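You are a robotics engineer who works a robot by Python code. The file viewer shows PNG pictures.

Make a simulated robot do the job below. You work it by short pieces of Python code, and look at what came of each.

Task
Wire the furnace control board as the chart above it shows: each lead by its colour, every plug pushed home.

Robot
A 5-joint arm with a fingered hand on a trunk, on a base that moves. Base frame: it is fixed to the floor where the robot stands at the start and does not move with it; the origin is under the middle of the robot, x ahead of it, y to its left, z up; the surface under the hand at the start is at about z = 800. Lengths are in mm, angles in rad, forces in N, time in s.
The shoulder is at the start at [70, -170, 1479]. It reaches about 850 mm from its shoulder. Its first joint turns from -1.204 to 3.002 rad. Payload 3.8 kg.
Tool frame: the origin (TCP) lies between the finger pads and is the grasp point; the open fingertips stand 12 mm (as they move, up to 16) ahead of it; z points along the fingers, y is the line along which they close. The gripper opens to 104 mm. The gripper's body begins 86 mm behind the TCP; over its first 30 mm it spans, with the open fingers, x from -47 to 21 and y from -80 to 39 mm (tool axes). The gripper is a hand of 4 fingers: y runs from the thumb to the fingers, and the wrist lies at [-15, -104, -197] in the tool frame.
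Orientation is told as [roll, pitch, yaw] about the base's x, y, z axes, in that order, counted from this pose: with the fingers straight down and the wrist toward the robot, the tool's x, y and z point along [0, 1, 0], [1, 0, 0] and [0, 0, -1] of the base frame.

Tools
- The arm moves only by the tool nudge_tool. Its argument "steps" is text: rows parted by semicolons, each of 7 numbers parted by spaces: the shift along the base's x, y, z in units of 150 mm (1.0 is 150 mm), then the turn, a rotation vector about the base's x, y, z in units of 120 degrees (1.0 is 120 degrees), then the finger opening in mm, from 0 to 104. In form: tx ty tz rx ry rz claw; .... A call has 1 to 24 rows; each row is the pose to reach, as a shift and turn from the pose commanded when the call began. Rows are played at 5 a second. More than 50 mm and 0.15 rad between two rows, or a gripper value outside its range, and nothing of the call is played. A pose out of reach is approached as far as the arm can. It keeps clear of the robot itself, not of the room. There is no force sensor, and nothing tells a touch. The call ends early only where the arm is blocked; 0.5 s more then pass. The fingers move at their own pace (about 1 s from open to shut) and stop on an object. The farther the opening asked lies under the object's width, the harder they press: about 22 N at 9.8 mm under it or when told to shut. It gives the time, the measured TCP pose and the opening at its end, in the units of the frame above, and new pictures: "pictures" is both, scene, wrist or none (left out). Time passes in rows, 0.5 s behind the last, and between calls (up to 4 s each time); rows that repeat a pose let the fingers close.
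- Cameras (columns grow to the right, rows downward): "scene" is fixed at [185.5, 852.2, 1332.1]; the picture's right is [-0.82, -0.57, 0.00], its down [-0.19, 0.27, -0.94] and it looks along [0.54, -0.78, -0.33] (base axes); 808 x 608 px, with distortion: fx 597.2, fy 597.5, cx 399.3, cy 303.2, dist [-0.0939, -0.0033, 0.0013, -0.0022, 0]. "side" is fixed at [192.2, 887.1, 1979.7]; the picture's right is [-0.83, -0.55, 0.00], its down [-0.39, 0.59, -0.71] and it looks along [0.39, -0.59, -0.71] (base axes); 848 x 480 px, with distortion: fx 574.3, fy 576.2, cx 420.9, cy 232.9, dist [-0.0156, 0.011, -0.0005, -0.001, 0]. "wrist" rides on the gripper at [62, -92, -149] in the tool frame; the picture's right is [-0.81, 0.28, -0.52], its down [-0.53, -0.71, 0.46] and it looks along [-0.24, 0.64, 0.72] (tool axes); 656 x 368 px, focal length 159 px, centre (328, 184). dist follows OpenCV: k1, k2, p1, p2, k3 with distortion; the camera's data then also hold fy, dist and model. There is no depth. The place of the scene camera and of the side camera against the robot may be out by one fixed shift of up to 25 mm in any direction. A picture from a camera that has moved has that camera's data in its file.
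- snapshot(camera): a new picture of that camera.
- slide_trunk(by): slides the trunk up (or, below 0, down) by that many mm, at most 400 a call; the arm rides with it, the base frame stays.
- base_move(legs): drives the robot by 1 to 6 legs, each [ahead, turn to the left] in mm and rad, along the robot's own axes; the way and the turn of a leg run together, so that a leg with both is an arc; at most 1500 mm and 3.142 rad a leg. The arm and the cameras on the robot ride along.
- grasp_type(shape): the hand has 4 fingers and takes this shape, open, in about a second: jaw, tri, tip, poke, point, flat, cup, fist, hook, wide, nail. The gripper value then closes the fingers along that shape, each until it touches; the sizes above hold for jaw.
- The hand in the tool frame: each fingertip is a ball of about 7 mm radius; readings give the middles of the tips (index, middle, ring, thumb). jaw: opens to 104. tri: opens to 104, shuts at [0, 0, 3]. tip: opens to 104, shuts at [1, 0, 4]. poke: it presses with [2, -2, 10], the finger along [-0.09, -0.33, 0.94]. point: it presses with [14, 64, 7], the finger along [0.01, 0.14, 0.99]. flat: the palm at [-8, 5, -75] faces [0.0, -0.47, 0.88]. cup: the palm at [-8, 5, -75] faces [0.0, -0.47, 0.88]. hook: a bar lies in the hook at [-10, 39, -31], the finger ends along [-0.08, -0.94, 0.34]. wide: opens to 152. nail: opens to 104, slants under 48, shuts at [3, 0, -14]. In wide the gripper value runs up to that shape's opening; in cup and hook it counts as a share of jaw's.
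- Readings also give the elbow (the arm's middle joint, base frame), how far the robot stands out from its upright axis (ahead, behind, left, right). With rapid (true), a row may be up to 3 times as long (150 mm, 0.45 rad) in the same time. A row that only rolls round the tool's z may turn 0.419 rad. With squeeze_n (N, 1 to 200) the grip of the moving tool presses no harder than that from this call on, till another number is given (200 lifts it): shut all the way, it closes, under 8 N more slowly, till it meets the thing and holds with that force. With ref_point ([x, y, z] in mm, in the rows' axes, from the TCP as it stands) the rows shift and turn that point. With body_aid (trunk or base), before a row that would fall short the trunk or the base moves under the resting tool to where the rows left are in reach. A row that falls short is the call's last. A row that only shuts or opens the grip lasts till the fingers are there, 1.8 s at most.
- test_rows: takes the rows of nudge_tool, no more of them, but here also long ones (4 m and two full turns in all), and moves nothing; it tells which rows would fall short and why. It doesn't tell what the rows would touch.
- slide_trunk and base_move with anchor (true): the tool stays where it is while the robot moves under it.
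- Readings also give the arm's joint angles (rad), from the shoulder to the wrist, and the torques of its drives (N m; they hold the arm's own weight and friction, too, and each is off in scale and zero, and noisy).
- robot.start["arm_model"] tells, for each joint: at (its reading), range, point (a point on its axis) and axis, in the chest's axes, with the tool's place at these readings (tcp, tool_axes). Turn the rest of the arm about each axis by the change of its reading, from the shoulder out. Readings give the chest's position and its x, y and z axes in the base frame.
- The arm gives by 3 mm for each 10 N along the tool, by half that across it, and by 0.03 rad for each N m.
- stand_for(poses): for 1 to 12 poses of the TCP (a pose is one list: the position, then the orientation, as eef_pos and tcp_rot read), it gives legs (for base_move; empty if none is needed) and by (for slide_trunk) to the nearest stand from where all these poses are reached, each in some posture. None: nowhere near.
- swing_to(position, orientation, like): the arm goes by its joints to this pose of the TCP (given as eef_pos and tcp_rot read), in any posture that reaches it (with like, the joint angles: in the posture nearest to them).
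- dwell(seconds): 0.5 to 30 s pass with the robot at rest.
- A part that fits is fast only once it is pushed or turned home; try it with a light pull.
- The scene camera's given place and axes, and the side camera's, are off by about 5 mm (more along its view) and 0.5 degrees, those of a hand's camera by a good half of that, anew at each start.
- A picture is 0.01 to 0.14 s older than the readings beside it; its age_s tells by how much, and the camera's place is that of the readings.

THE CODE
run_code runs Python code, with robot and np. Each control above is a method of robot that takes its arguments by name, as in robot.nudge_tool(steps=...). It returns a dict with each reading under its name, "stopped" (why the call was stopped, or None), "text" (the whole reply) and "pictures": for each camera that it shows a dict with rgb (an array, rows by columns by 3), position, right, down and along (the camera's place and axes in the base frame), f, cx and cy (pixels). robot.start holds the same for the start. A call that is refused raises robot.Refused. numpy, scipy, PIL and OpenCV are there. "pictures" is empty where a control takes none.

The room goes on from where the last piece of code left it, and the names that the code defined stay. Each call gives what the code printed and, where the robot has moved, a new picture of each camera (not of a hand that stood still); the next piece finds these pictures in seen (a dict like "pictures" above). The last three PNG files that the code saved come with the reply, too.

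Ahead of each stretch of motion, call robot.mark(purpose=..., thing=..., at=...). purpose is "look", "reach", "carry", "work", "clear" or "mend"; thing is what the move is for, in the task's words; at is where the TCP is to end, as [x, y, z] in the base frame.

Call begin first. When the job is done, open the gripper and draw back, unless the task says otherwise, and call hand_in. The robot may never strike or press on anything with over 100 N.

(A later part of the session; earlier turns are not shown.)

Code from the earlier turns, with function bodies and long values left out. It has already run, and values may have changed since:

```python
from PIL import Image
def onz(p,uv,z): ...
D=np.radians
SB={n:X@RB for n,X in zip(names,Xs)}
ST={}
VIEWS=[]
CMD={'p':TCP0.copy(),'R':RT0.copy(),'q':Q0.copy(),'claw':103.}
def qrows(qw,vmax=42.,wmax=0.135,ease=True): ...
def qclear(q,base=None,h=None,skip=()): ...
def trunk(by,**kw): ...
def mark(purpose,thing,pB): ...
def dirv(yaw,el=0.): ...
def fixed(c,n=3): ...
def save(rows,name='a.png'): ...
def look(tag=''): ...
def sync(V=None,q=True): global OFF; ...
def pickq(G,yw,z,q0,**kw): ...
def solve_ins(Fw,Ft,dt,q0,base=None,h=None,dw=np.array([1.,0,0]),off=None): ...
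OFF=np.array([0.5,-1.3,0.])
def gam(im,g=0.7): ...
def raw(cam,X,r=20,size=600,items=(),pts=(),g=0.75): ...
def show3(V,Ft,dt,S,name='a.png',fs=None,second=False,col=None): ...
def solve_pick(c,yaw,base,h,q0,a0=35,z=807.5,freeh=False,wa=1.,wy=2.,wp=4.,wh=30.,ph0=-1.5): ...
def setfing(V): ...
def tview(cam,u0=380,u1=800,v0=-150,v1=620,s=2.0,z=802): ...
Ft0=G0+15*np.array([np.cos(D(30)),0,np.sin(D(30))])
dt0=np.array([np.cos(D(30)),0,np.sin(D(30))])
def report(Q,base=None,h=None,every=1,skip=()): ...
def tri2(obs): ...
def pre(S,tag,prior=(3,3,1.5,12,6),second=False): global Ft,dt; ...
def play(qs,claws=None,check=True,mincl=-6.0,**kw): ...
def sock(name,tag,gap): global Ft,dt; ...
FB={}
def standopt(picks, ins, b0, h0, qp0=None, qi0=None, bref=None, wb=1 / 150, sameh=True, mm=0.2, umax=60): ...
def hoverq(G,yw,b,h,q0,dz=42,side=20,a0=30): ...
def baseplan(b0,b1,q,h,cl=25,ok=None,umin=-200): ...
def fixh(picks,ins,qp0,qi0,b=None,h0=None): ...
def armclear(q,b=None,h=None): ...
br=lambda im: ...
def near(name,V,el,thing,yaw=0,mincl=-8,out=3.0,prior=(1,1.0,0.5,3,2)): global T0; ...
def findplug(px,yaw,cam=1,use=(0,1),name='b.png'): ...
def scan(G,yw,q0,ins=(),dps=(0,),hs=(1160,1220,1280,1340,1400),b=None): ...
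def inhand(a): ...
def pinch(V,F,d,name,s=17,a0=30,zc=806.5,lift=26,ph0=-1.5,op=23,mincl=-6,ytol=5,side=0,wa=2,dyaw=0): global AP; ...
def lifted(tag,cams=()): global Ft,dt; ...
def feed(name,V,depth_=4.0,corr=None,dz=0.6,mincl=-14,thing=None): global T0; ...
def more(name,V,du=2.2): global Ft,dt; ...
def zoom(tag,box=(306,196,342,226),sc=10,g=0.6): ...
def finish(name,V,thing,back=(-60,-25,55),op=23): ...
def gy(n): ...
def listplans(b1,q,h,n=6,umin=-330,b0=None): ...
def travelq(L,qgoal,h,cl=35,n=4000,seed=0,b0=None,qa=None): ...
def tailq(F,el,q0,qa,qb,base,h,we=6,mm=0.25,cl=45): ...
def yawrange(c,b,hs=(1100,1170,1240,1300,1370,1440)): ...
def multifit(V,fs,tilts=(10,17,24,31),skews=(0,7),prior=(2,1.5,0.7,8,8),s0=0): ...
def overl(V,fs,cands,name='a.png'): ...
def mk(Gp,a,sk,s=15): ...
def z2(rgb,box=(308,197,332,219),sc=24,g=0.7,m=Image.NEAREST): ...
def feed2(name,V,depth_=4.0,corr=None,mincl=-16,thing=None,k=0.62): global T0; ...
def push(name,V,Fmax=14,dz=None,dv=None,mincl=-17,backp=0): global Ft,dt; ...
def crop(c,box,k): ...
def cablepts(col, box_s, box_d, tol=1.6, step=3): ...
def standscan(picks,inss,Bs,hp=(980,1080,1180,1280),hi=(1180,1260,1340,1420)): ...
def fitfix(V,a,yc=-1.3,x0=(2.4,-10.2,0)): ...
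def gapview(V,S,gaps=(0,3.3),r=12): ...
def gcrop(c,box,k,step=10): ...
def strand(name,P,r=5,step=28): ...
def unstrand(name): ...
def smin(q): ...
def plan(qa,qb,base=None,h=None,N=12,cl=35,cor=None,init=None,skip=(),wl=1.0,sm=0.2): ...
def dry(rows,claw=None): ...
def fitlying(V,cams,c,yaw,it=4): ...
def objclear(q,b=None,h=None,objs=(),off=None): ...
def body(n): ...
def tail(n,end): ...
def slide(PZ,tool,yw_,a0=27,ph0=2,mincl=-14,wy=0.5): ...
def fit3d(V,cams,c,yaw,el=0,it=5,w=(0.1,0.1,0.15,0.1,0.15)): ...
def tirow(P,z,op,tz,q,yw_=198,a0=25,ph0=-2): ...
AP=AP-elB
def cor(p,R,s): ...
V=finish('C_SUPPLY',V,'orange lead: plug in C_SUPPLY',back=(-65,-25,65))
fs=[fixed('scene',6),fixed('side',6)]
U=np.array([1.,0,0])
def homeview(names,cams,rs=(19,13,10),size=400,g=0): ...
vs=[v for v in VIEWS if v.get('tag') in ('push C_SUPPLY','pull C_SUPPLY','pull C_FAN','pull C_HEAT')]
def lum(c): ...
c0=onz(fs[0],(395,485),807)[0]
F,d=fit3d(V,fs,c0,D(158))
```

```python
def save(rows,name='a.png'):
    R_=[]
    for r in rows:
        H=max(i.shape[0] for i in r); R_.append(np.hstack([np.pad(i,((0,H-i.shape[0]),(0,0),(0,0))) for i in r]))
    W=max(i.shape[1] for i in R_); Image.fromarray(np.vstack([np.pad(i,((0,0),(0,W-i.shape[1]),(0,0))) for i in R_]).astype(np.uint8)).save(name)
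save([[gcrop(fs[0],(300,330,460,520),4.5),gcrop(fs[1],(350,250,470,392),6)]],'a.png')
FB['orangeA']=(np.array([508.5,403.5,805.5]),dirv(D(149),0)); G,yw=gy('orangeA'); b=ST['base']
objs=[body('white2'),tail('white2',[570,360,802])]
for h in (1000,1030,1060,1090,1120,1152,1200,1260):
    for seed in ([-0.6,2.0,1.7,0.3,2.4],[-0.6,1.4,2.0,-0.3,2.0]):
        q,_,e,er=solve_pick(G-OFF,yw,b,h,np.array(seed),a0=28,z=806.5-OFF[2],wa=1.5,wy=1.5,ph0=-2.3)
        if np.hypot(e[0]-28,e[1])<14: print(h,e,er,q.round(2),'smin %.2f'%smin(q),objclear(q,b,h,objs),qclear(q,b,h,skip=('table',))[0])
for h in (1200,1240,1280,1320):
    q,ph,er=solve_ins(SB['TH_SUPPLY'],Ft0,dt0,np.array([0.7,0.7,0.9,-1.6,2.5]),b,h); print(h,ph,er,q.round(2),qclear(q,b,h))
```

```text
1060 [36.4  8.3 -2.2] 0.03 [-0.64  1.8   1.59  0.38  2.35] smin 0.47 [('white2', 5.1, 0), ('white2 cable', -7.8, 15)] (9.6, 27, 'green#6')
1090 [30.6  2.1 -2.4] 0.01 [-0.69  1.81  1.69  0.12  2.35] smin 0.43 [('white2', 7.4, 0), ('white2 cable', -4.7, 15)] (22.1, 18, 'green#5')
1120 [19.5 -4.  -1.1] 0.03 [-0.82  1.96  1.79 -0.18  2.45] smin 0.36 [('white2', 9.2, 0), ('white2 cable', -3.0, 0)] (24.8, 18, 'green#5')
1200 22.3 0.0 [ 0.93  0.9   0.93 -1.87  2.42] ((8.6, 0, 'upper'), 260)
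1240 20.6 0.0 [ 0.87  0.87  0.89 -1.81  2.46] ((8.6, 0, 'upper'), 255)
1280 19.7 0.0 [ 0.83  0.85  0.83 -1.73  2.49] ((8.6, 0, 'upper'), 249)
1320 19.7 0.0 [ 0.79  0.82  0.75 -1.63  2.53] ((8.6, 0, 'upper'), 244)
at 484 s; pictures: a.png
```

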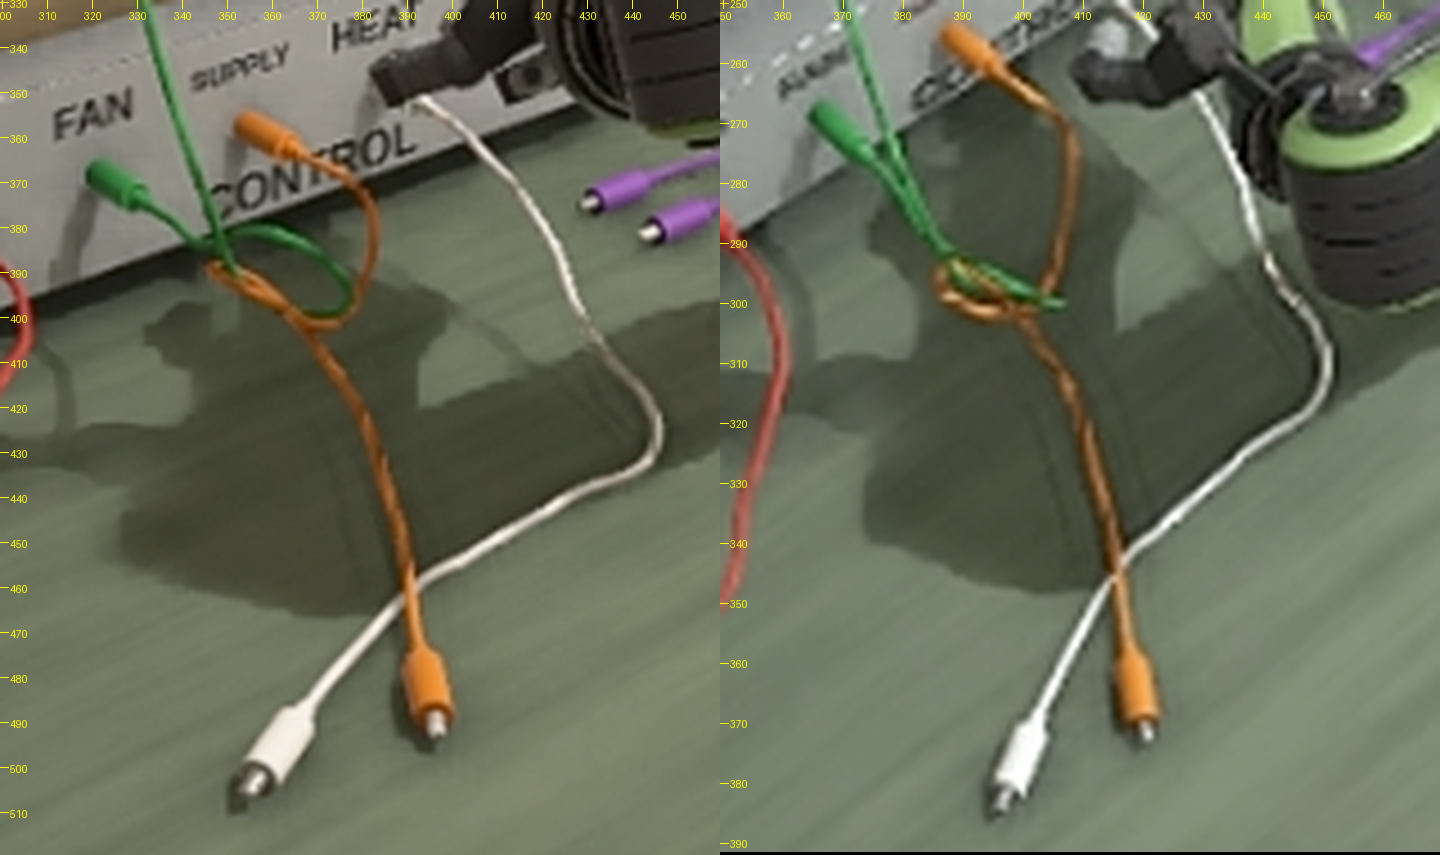

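```python
ga=tri2([(fs[0],(378,396)),(fs[1],(406.5,300))]); ol=tri2([(fs[0],(346,389)),(fs[1],(386,296))]); ob=tri2([(fs[0],(383,381)),(fs[1],(408,275))]); print(ga,ol,ob)
strand('green',[(770,359,1012),(735,362,1000),(700,368,950),(670,365,890),ga[0],(660,345,895),(700,340,875),(770,332,861)],r=7,step=40)
strand('orange',[(770,260,861),(715,262,860),(665,320,860),ol[0],(630,345,850),(580,362,815)],r=6,step=40)
h1=1105; qh=hoverq(G-OFF,yw,b,h1,np.array([-0.69,1.81,1.69,0.12,2.35]),dz=34,side=19,a0=27)
cor=lambda p,R,s:np.maximum(p[:,0]-(730-s*300),0)/6
Q=plan(CMD['q'],qh,N=10,cl=45,cor=cor,init=np.array([[-0.1,0.98,2.0,-1.4,2.75],[-0.25,1.05,2.05,-0.7,2.6],[-0.5,1.5,1.85,-0.1,2.5]]),sm=0.28); rows=qrows(Q); report(rows,every=3); dry(rows)
```

```text
(array([651.106, 322.414, 866.563]), [0.0, 0.0]) (array([688.501, 357.826, 876.322]), [0.4, 0.3]) (array([727.418, 251.349, 840.763]), [0.4, 0.3])
hover [-0.61  1.66  1.57  0.46  2.37] [45.6  5.9 -1.2] 0.03 ((-0.3, 18, 'orange#8'), 310)
0 [-0.04  1.14  1.81 -1.85  2.85] tcp [720. 249. 923.] yaw 24 el 28 elbow [ 482.  -10. 1009.] cl 48 self 279
3 [ 0.    1.1   2.04 -1.71  2.79] tcp [652. 340. 960.] yaw 40 el 33 elbow [ 479.   -2. 1000.] cl 45 self 256
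6 [-0.03  0.96  2.11 -1.4   2.72] tcp [574. 412. 930.] yaw 55 el 36 elbow [452.  -2. 956.] cl 48 self 228
9 [-0.14  0.91  2.06 -0.94  2.63] tcp [516. 451. 900.] yaw 74 el 41 elbow [437. -22. 941.] cl 46 self 227
12 [-0.27  1.04  1.99 -0.49  2.55] tcp [481. 451. 892.] yaw 102 el 43 elbow [457. -46. 979.] cl 45 self 249
15 [-0.41  1.25  1.89 -0.09  2.48] tcp [462. 430. 885.] yaw 129 el 36 elbow [ 487.  -50. 1044.] cl 48 self 282
18 [-0.54  1.51  1.72  0.28  2.4 ] tcp [472. 397. 875.] yaw 149 el 24 elbow [ 510.  -25. 1121.] cl 46 self 311
rows 21 min clear 38.3 self 224 marg 0.15
smin 0.27 every row is in reach
at 484 s; pictures: scene, wrist, side
```

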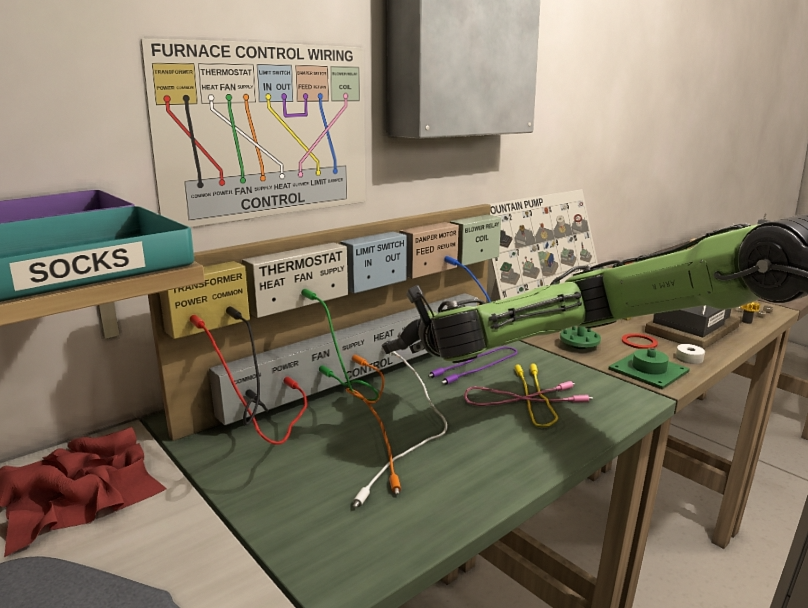

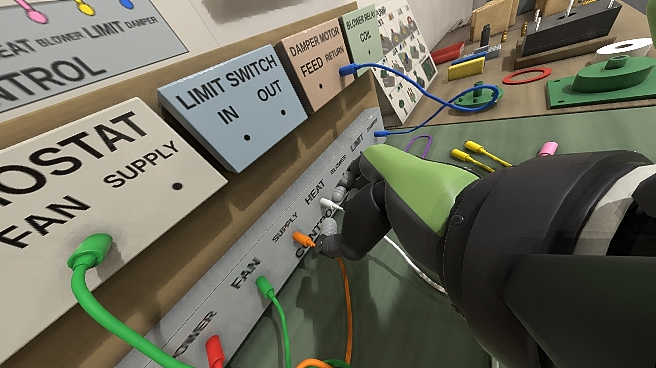

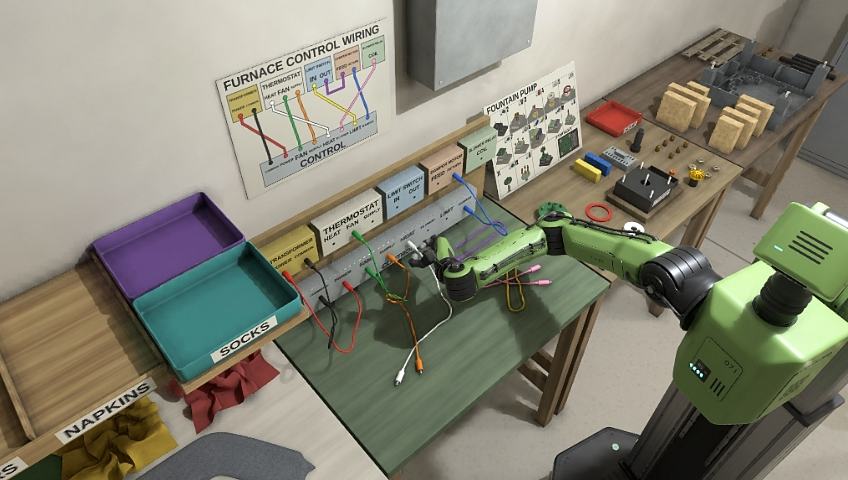

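```python
h1=1107
dd=dirv(yw,0); lf=np.array([-dd[1],dd[0],0]); qh,_,e,er=solve_pick(G-OFF+lf*11-2*dd,yw,b,h1,qh,a0=27,z=806.5+30-OFF[2],wa=2,wy=1); print(qh.round(2),e,qclear(qh,b,h1))
Q=plan(CMD['q'],qh,N=10,cl=45,cor=cor,init=np.array([[-0.1,0.98,2.0,-1.4,2.75],[-0.25,1.05,2.05,-0.7,2.6],[-0.5,1.5,1.85,-0.1,2.5]]),sm=0.28); rows=qrows(Q); report(rows,every=100)
mark('reach','orange lead: second plug',[G[0],G[1],830])
play(rows,20); trunk(h1-ST['h'])
V=look('hover orangeA'); setfing(V); fs=[fixed('scene',3),fixed('side',3)]; cams=[V['cam']]+fs
F,d=fit3d(V,cams,G+[-3,2,0.8],yw,D(-2)); save([[raw(c,F-12*d,r=r_,size=480,items=[(F,d)]) for c,r_ in zip(cams,(30,20,14))]])
```

```text
[-0.69  1.84  1.58  0.4   2.25] [31.2 14.2 -1.5] ((14.5, 16, 'orange#9'), 300)
0 [-0.05  1.14  1.81 -1.84  2.85] tcp [720. 249. 921.] yaw 24 el 28 elbow [ 482.  -10. 1009.] cl 47 self 279
rows 23 min clear 34.9 self 226 marg 0.15
t 488.7 stop None | tcp [514.4 388.9 866.2] meas-cmd [-0.2  1.7  0.7] [0.    0.003 0.   ] open 19.3 | base [-3.6 15.1 76. ] h 1150.0 | q [-0.693  1.838  1.588  0.394  2.248] dq [ 0.     0.001  0.005 -0.002  0.001]
t 489.9 stop None | tcp [512.5 388.1 824.1] meas-cmd [-2.9  0.7 -0.1] [ 0.001 -0.001 -0.004] open 19.3 | base [-2.9 15.3 76. ] h 1108.4 | q [-0.695  1.836  1.593  0.384  2.246] dq [-0.002 -0.001  0.01  -0.012 -0.001]
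view 0 holes rms 0.00 dx [0. 0. 0. 0. 0. 0.] tcp [512.1 388.  823.2] vs reading [-0.5 -0.1 -0.9]
front [510.  403.2 807.1] rear [533.2 389.4 808.4] yaw 149.3 el -2.7
at 490 s; pictures: scene, wrist, side, a.png
```

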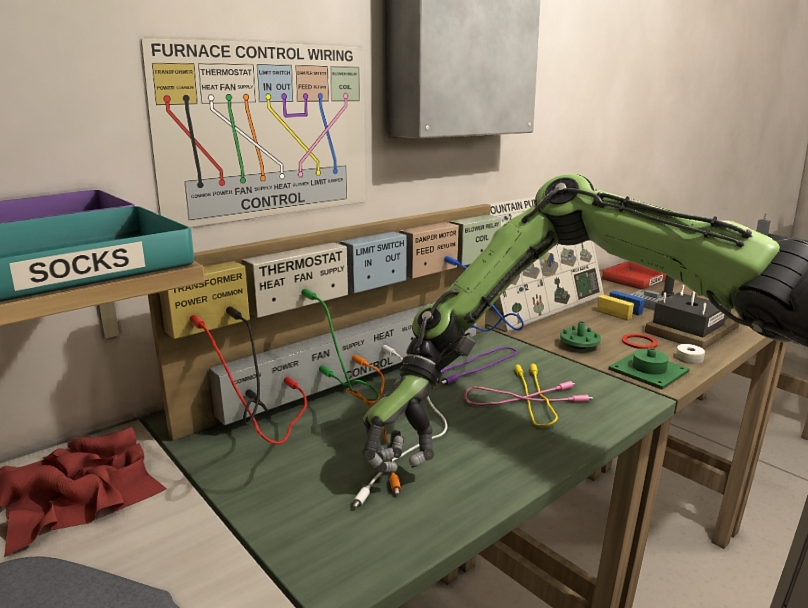

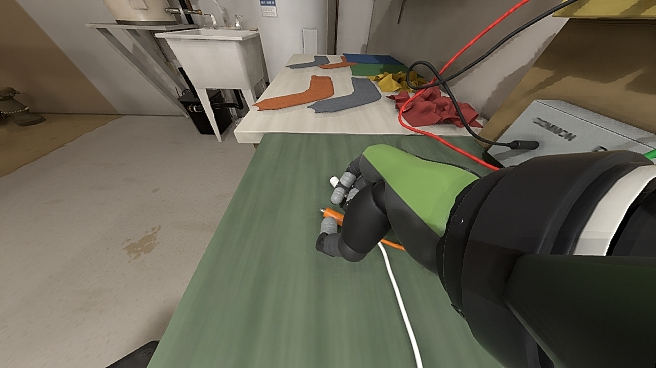

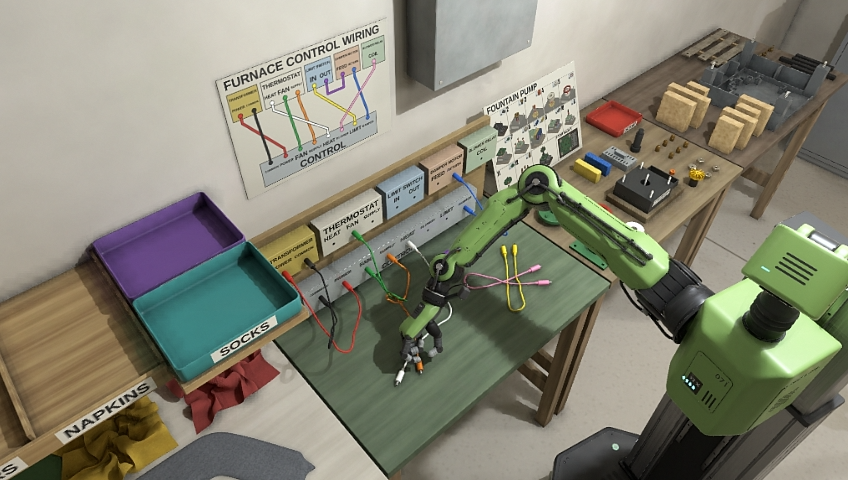

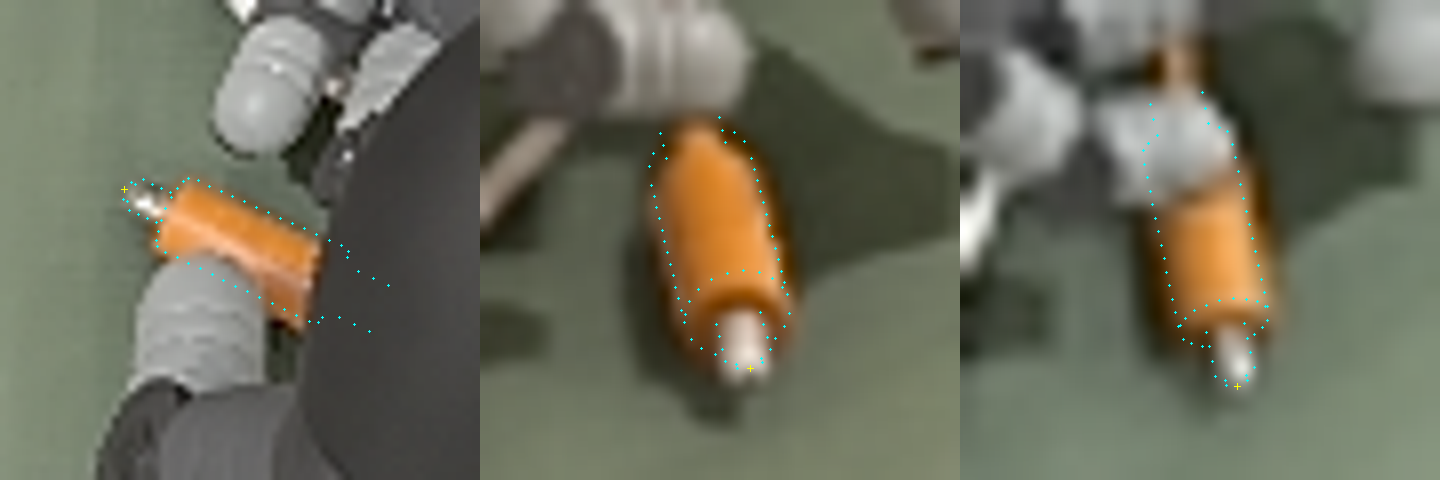

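```python
Fh=np.array([509.4,403.2,805.5]); dh=dirv(D(149.3),0); sync(V)
qb,e,er=pickq(Fh-17*dh,D(149.3),806.2,CMD['q'],a0=25,ph0=-2.3,wa=1,wy=1.5); print(e,er,qb.round(2))
Gp=pinch(V,Fh,dh,'orange lead: second plug',a0=float(np.clip(e[0],21,28)),zc=806.2,ph0=-2.3,op=20,side=1.0,mincl=-12,wa=1)
AP=AP+2.5; V=lifted('lifted orangeA',cams=(0,1))
```

```text
[22.4 -0.6 -2.2] 0.01 [-0.77  1.89  1.76 -0.08  2.36]
pick [-0.76  1.89  1.75 -0.06  2.35] [22.5  0.  -2.3] 0.0 ((1.2, 5, 'table'), 296)
t 491.7 stop None | tcp [521.6 397.4 792.7] meas-cmd [-0.1  2.8  1.1] [-0.004 -0.003  0.001] open 20.3 | base [-3.6 13.4 75.9] h 1108.6 | q [-0.764  1.901  1.752 -0.061  2.36 ] dq [-0.001  0.015 -0.002  0.004  0.01 ]
tips z [807.  807.3]
t 493.3 stop None | tcp [521.8 398.  792.2] meas-cmd [1.5 2.4 0.3] [-0.001 -0.006  0.002] open 8.6 | base [-4.8 14.3 76. ] h 1109.2 | q [-0.763  1.897  1.754 -0.068  2.356] dq [ 0.     0.011 -0.    -0.003  0.006]
tips [[4.0, 10.5, -13.1], [4.3, -12.7, -15.9]]
t 494.5 stop None | tcp [522.3 397.4 817.2] meas-cmd [ 0.3 -1.  -0.1] [-0.001 -0.001  0.002] open 6.7 | base [-3.8 16.3 76. ] h 1109.8 | q [-0.691  1.84   1.651  0.209  2.213] dq [-0.     0.004 -0.001  0.002  0.003]
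view 0 holes rms 0.00 dx [0. 0. 0. 0. 0. 0.] tcp [521.9 398.2 816.4] vs reading [-0.3  0.9 -0.8]
in hand: moved [-1.  -3.3 -1.3  4.9  1.6] sd [0.1 0.3 0.2 1.1 0.7] | s=-15 pt [  1.5  -2.3 -14. ] tilt 29.9 skew 1.6
pinch at s=-13.5, plug axis 1.0 mm beyond the tips
at 495 s; pictures: scene, wrist, side, a.png
```

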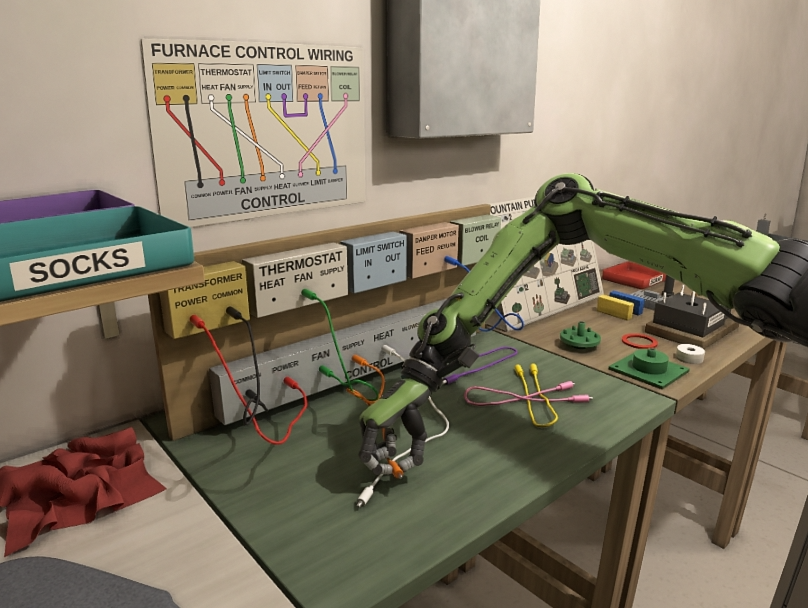

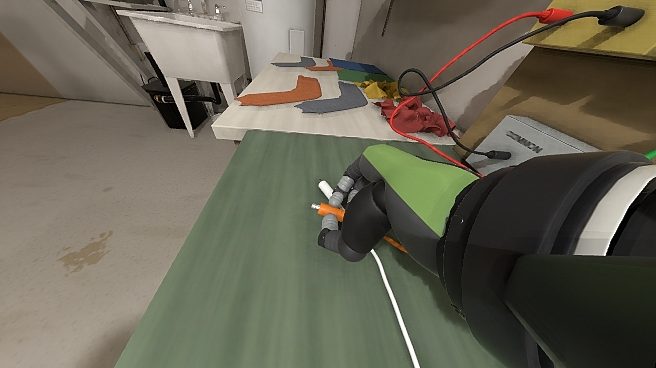

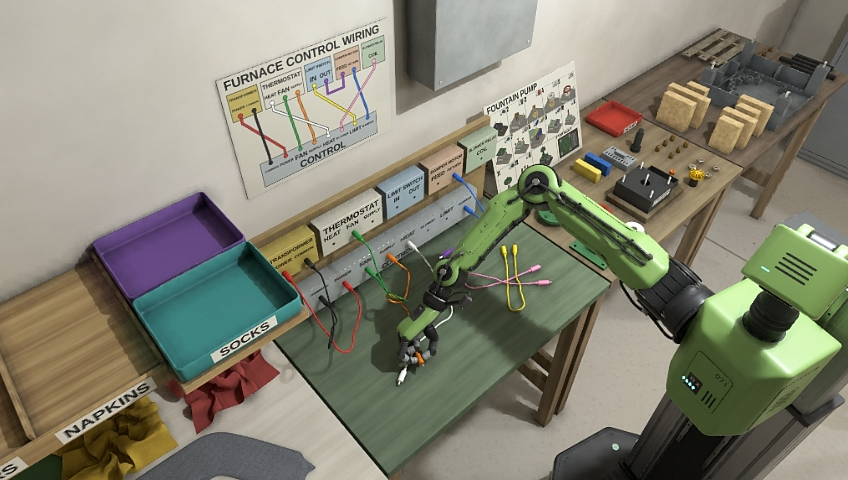

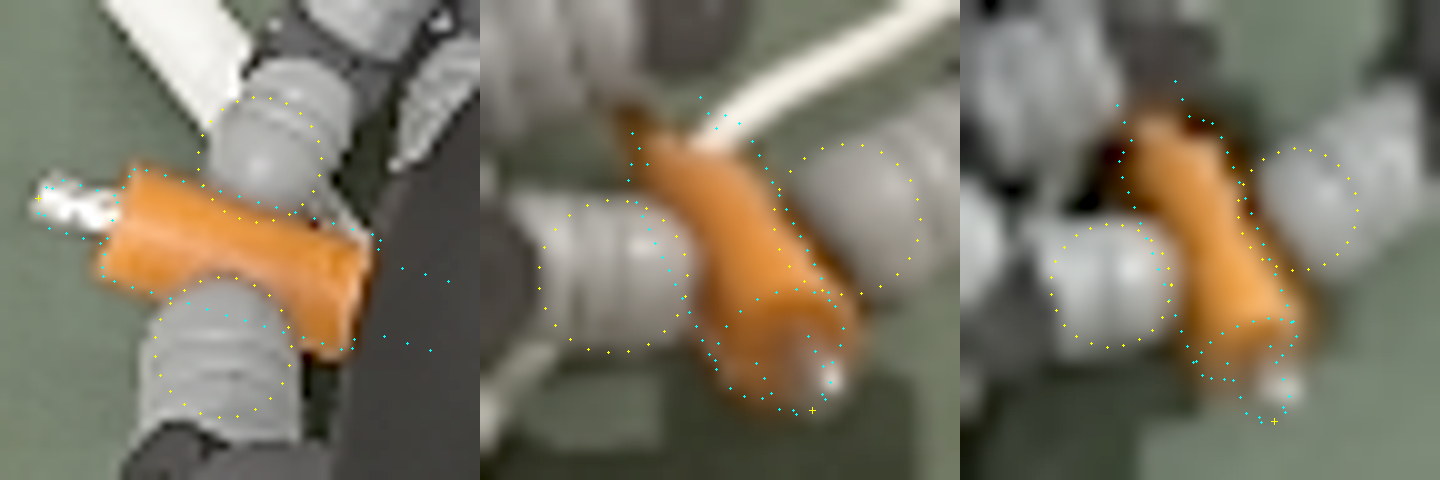

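```python
sync(V); Ft,dt=mk([2.6,-1.5,-12.5],24,0); S=SB['TH_SUPPLY']; b=ST['base']; h1=1225; OA=np.array([675,350,875.])
strand('orange',[(770,260,861),(715,255,845),(665,320,860),ol[0]],r=6,step=40)
qi,ph,er=solve_ins(S-[20,0,0]-OFF,Ft,dt,np.array([0.87,0.87,0.89,-1.81,2.46]),b,h1,dw=dirv(0,D(2))); qv,_,er2=solve_ins(S+[-48,-8,10]-OFF,Ft,dt,qi,b,h1,dw=dirv(D(9),D(9))); print(qi.round(2),ph,er,qv.round(2),er2,qclear(qi,b,h1))
def cor(p,R,s): return np.r_[np.maximum(np.linalg.norm(p-OA,axis=1)-175,0)/4,np.maximum(np.interp(s,[0,0.55,1],[925,950,1000])-p[:,2],0)/6,np.maximum(p[:,1]-np.interp(s,[0,0.5,0.75,1],[400,390,330,300]),0)/8]
Q=plan(CMD['q'],qv,base=b,h=h1,N=12,cl=30,cor=cor,init=np.array([[-0.5,1.5,1.85,-0.2,2.25],[-0.15,1.05,2.1,-0.9,2.35],[0.2,0.95,1.95,-1.6,2.45]]),sm=0.25); rows=qrows(np.vstack([Q,qi]),vmax=32); report(rows,b,h1,every=3); dry(rows[:19])
```

```text
[ 0.88  0.87  0.96 -1.93  2.39] 18.0 0.0 [ 0.63  0.91  1.31 -2.    2.37] 5.49 ((14.4, 5, 'TH_FAN'), 255)
0 [-0.67  1.79  1.67  0.15  2.23] tcp [526. 400. 931.] yaw 155 el -3 elbow [ 516.   29. 1265.] cl 40 self 304
3 [-0.55  1.54  1.78 -0.17  2.29] tcp [542. 407. 927.] yaw 136 el 7 elbow [ 511.  -20. 1201.] cl 33 self 310
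6 [-0.41  1.3   1.87 -0.5   2.34] tcp [556. 412. 927.] yaw 115 el 17 elbow [ 493.  -45. 1130.] cl 30 self 288
9 [-0.25  1.11  1.92 -0.87  2.39] tcp [587. 411. 932.] yaw 92 el 23 elbow [ 470.  -40. 1070.] cl 35 self 265
12 [-0.07  1.01  1.95 -1.33  2.41] tcp [622. 389. 958.] yaw 69 el 23 elbow [ 460.  -11. 1042.] cl 27 self 251
15 [ 0.15  0.99  1.86 -1.71  2.4 ] tcp [676. 348. 997.] yaw 46 el 20 elbow [ 466.   29. 1044.] cl 36 self 256
18 [ 0.42  0.97  1.57 -1.91  2.38] tcp [ 735.  308. 1024.] yaw 23 el 14 elbow [ 474.   78. 1062.] cl 28 self 256
21 [ 0.72  0.89  1.18 -1.99  2.37] tcp [ 756.  296. 1004.] yaw 7 el 1 elbow [ 473.  136. 1084.] cl 20 self 251
rows 24 min clear 14.4 self 251 marg 0.01
smin 0.22 every row is in reach
at 495 s; pictures: scene, wrist, side
```

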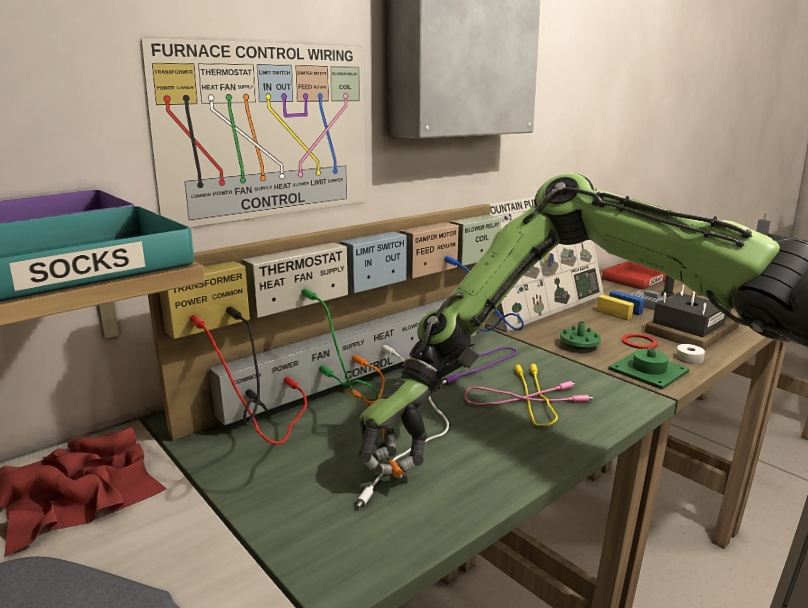

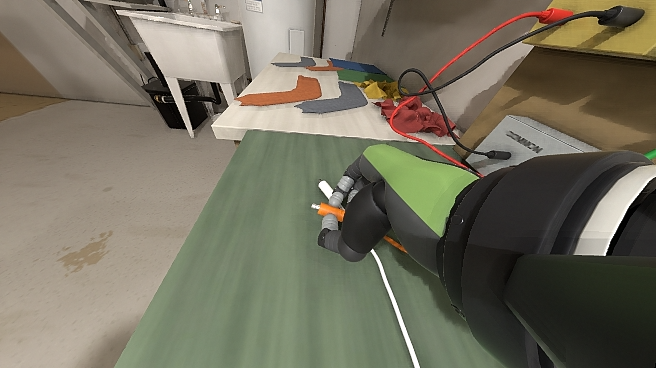

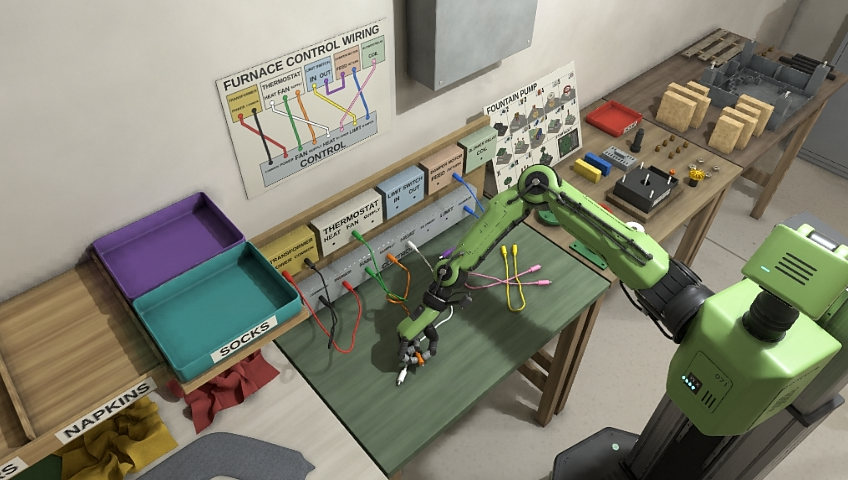

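```python
h1=1255
qi,ph,er=solve_ins(S-[20,0,0]-OFF,Ft,dt,qi,b,h1,dw=dirv(0,D(2))); qv,_,er2=solve_ins(S+[-46,-8,12]-OFF,Ft,dt,qi,b,h1,dw=dirv(D(10),D(10))); print(qi.round(2),ph,er,qv.round(2),er2)
def cor(p,R,s): return np.r_[np.maximum(np.linalg.norm(p-OA,axis=1)-175,0)/4,np.maximum(np.interp(s,[0,0.55,1],[945,955,1000])-p[:,2],0)/6,np.maximum(p[:,1]-np.interp(s,[0,0.5,0.75,1],[400,380,315,300]),0)/8]
Q=plan(CMD['q'],qv,base=b,h=h1,N=12,cl=32,cor=cor,init=Q[[3,6,9]],sm=0.25); rows=qrows(np.vstack([Q,qi]),vmax=32); report(rows,b,h1,every=100); print(min(smin(q) for q in rows))
mark('carry','orange lead: second plug to TH_SUPPLY',S-[33,0,10])
trunk(h1-ST['h']); play(rows[:-1],0,squeeze_n=12,mincl=-6)
V=pre(S,'via TH_SUPPLY',prior=(2,2,1,10,3),second=True)
```

```text
[ 0.84  0.85  0.92 -1.88  2.41] 16.9 0.0 [ 0.57  0.9   1.3  -1.96  2.4 ] 0.0
0 [-0.67  1.79  1.67  0.15  2.22] tcp [528. 399. 960.] yaw 155 el -3 elbow [ 516.   30. 1294.] cl 47 self 304
rows 24 min clear 13.8 self 247 marg 0.05
0.2236877095982237
t 496.9 stop None | tcp [524.5 397.6 959.7] meas-cmd [ 2.5 -0.5 -3.1] [ 0.    -0.001  0.   ] open 6.7 | base [-3.5 15.4 76. ] h 1254.8 | q [-0.693  1.84   1.649  0.209  2.213] dq [-0.002  0.    -0.002  0.     0.   ]
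t 503.2 stop None | tcp [ 767.6  301.8 1003.2] meas-cmd [ 0.2  2.1 -1.2] [0.001 0.003 0.004] open 6.6 | base [-2.  14.3 76. ] h 1255.2 | q [ 0.798  0.857  0.984 -1.902  2.403] dq [ 0.005  0.    -0.005  0.004 -0.006]
view 3 holes rms 0.05 dx [ 0.227 -0.123 -0.508 -0.001 -0.    -0.001] tcp [ 766.6  301.1 1003.9] vs reading [-1.  -0.7  0.7]
in hand: moved [-0.9  1.7  0.3 -9.  -0.3] sd [0.2 0.5 0.3 1.8 1.2] | s=-15 pt [  1.1  -1.2 -11.3] tilt 15.0 skew -0.3
pinch at s=-12.9, plug axis 3.0 mm beyond the tips
pin tip - hole [-15.99  -1.57   5.96] dir [ 0.98  -0.008  0.201] tips [[4.3, 9.8, -12.5], [3.5, -12.8, -14.7]] torque [ 9.93 12.88  3.29  0.16  0.  ]
at 503 s; pictures: scene, wrist, side, a.png
```

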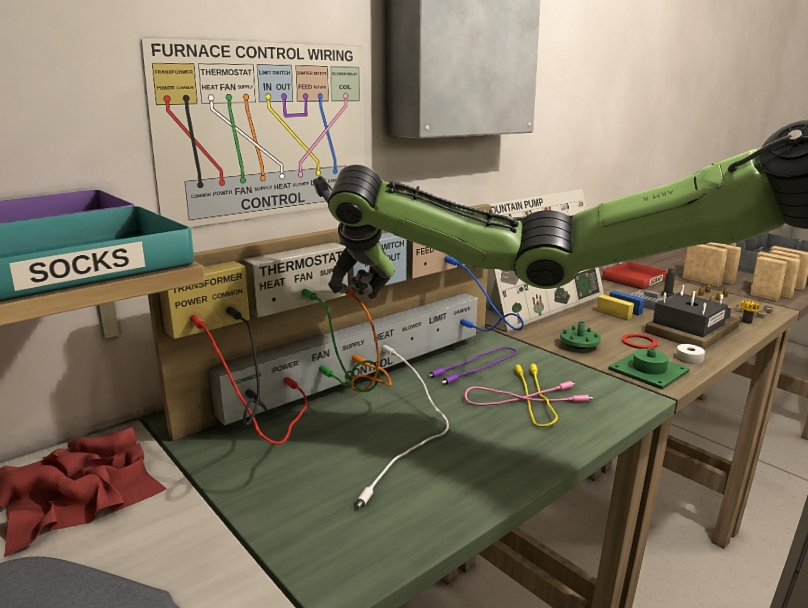

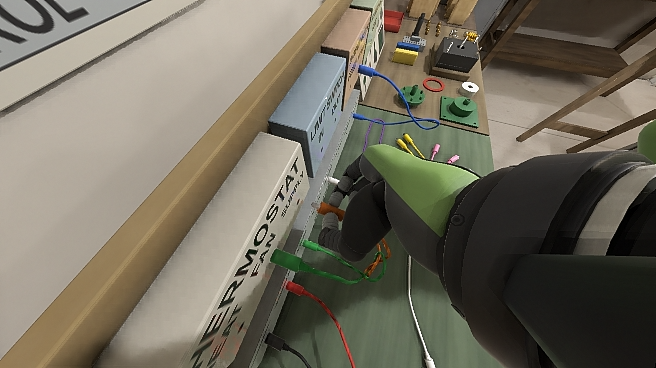

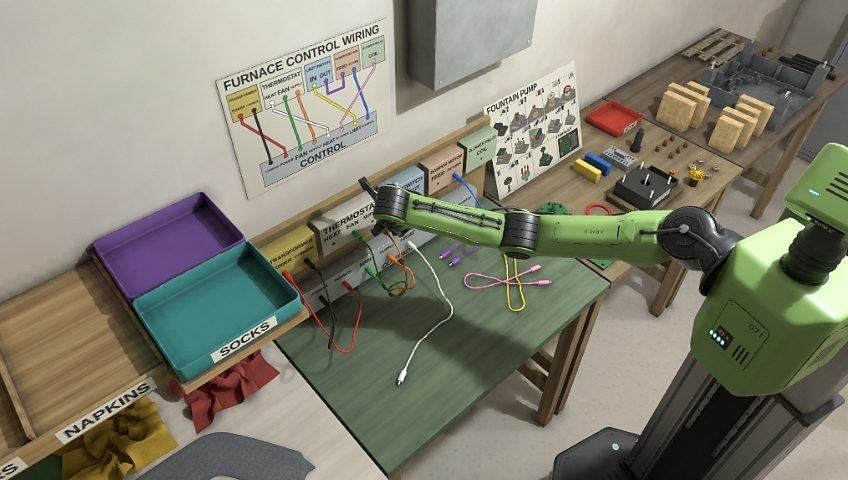

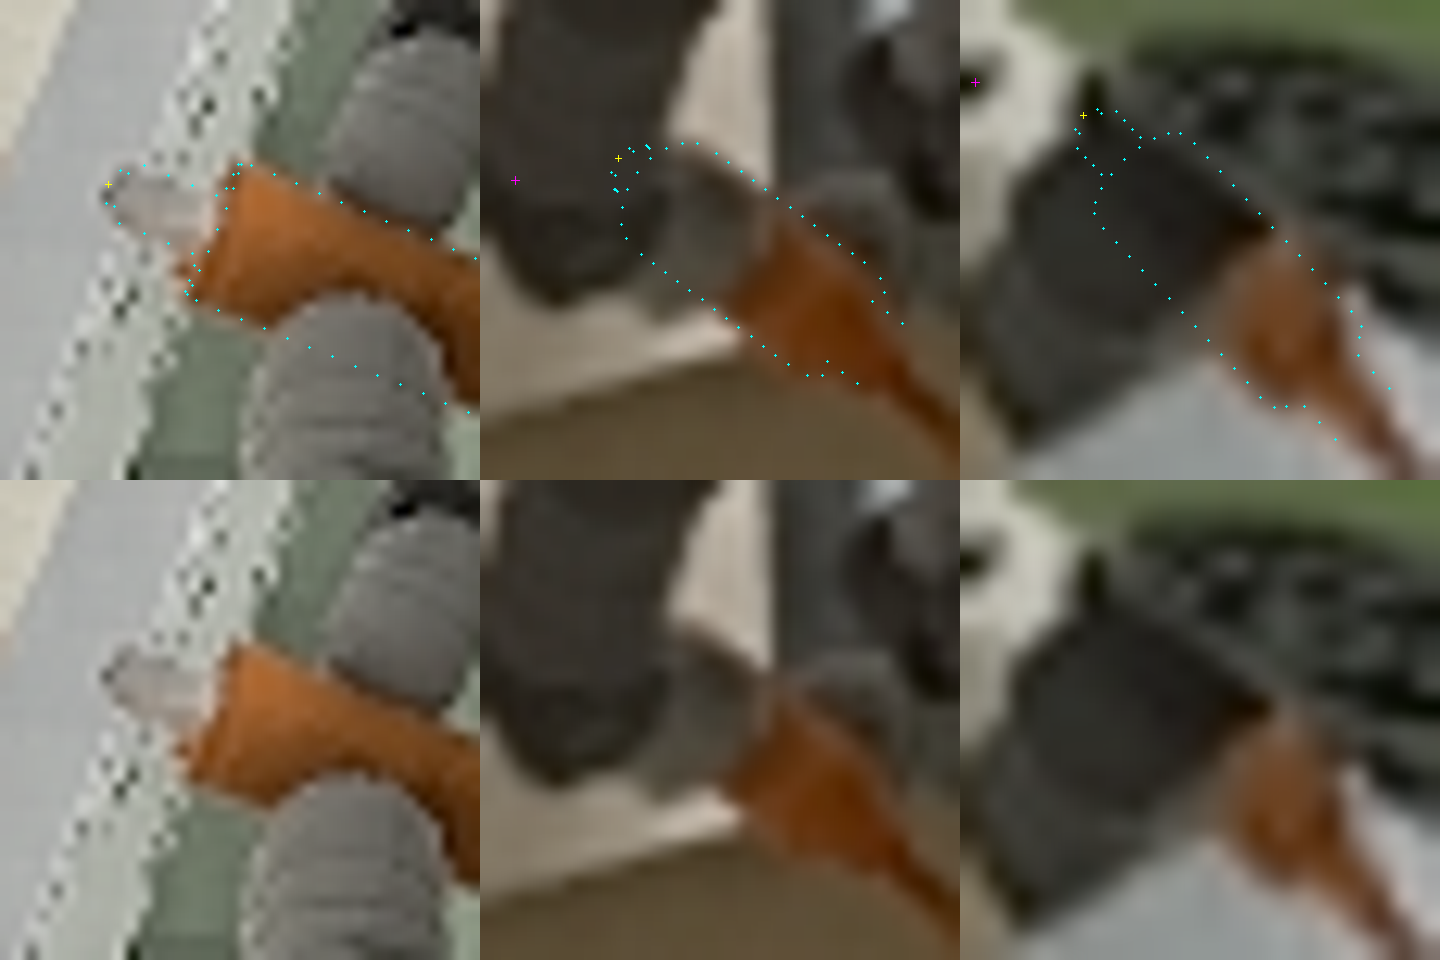

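```python
V=near('TH_SUPPLY',V,6.5,'orange lead: plug into TH_SUPPLY',yaw=-2,mincl=-8,out=3.5,prior=(1,1.0,0.5,3,2))
fs=show3(V,Ft,dt,S,second=True); print('cam',S[0]-V['cam']['position'][0])
```

```text
[ 0.93  0.85  0.78 -1.84  2.36] ((15.0, 5, 'TH_FAN'), 254)
t 504.3 stop None | tcp [777.6 302.9 999.7] meas-cmd [-1.1  0.4 -0.7] [ 0.001 -0.002 -0.   ] open 6.6 | base [-1.9 14.4 76. ] h 1255.2 | q [ 0.929  0.852  0.785 -1.84   2.358] dq [-0.001 -0.     0.003 -0.002  0.001]
view 0 holes rms 0.00 dx [0. 0. 0. 0. 0. 0.] tcp [777.1 304.2 999.9] vs reading [-0.5  1.2  0.2]
in hand: moved [ 0.  -0.1 -0.1 -0.3 -0.2] sd [0.2 0.4 0.3 1.6 1.1] | s=-15 pt [  1.2  -1.3 -11.4] tilt 14.7 skew -0.4
pinch at s=-12.9, plug axis 2.8 mm beyond the tips
pin tip - hole [-4.29  0.38  0.31] dir [ 0.992 -0.04   0.121] tips [[4.3, 9.8, -12.5], [3.5, -12.8, -14.7]] torque [ 9.85 11.14  3.83  0.22  0.  ]
holes []
pin tip - hole [-4.29  0.38  0.31] dir [ 0.992 -0.04   0.121] tips [[4.3, 9.8, -12.5], [3.5, -12.8, -14.7]] torque [ 9.85 11.14  3.83  0.22  0.  ]
cam 22.000801940090128
at 504 s; pictures: scene, wrist, side, a.png
```

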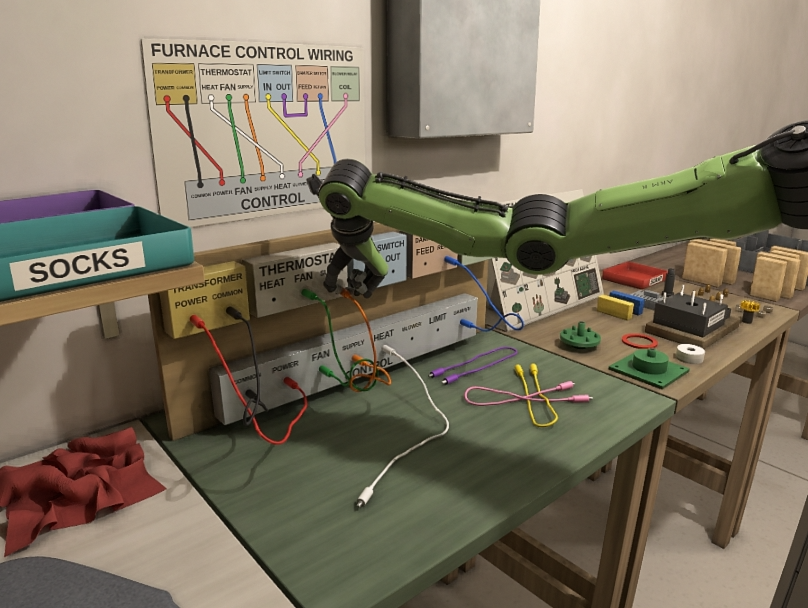

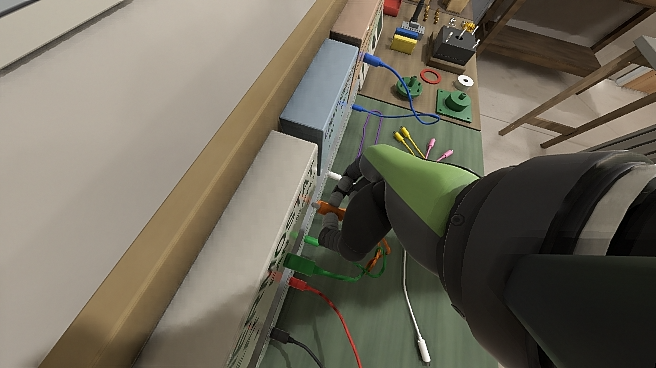

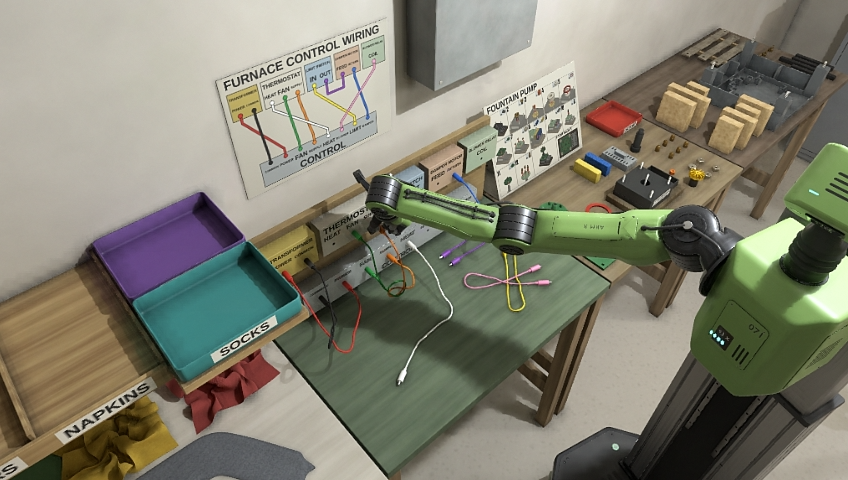

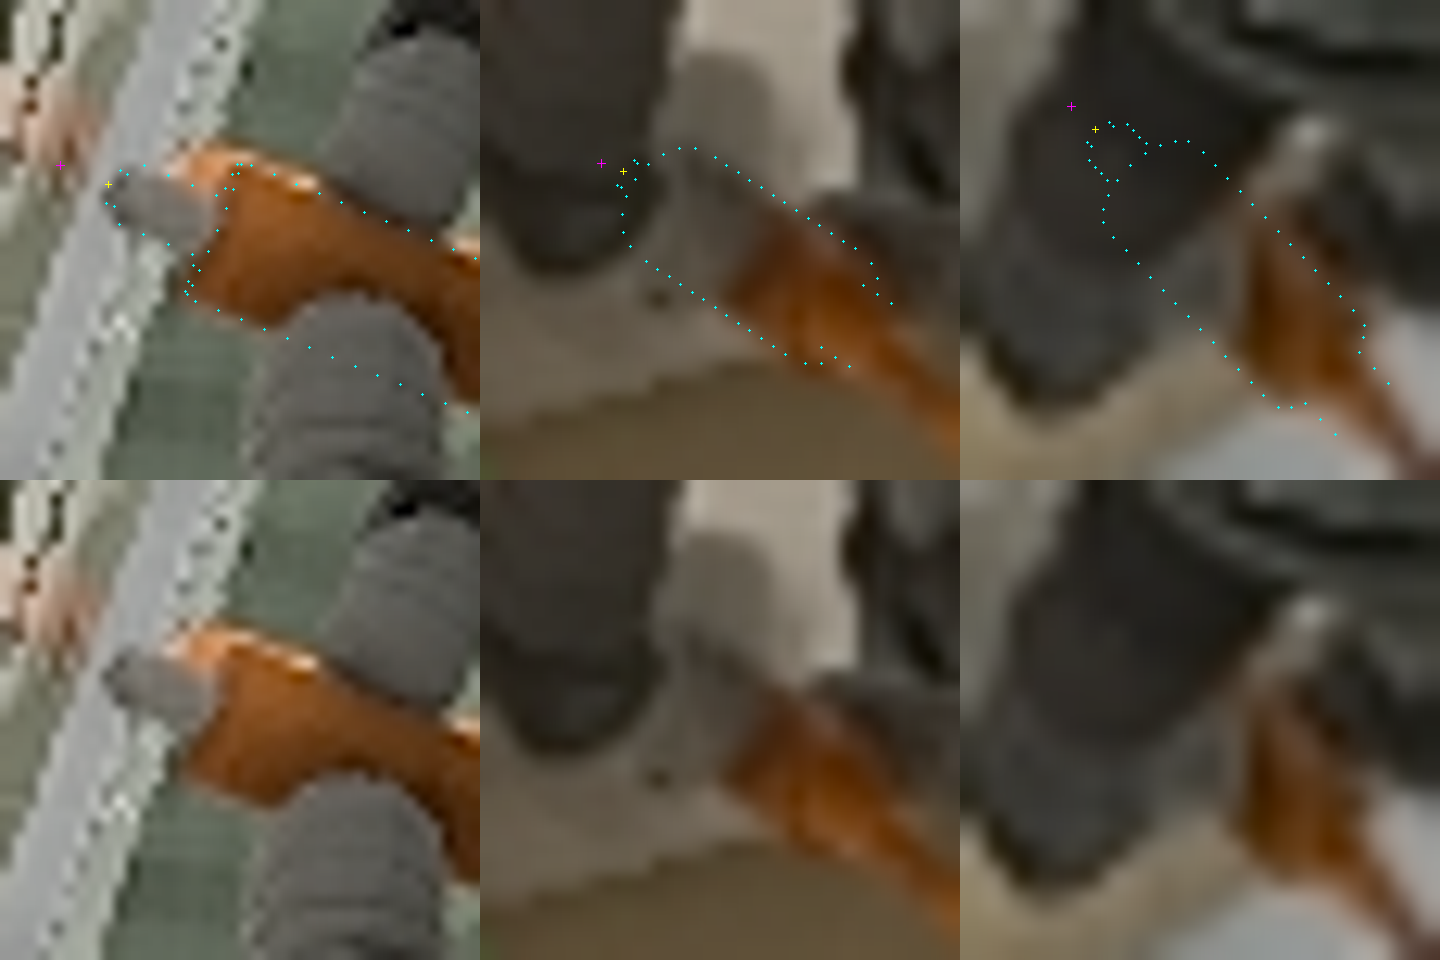

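```python
V=feed2('TH_SUPPLY',V,corr=[4.3,-0.2,-0.4])
```

```text
t 505.6 stop None | tcp [ 786.1  304.7 1001.1] meas-cmd [-0.6  2.  -1.7] [ 0.    -0.002  0.005] open 6.7 | base [-3.8 14.9 76. ] h 1254.6 | q [ 0.963  0.859  0.726 -1.787  2.339] dq [-0.004 -0.002  0.001  0.004 -0.003]
view 0 holes rms 0.00 dx [0. 0. 0. 0. 0. 0.] tcp [ 785.6  304.9 1001.7] vs reading [-0.5  0.3  0.6]
gap 7.3 yaw -0.4 pitch 7.7 [-1.9 -0.1] sd [0.2 0.7 1.4]
camera to face 15 in tool [ -0.4   2.8 -11.3] [ 0.97 -0.03  0.25]
force [5.9 0.8 0.8] [[4.6, 8.8, -14.7], [3.8, -13.2, -16.1]]
at 506 s; pictures: scene, wrist, side, a.png
```

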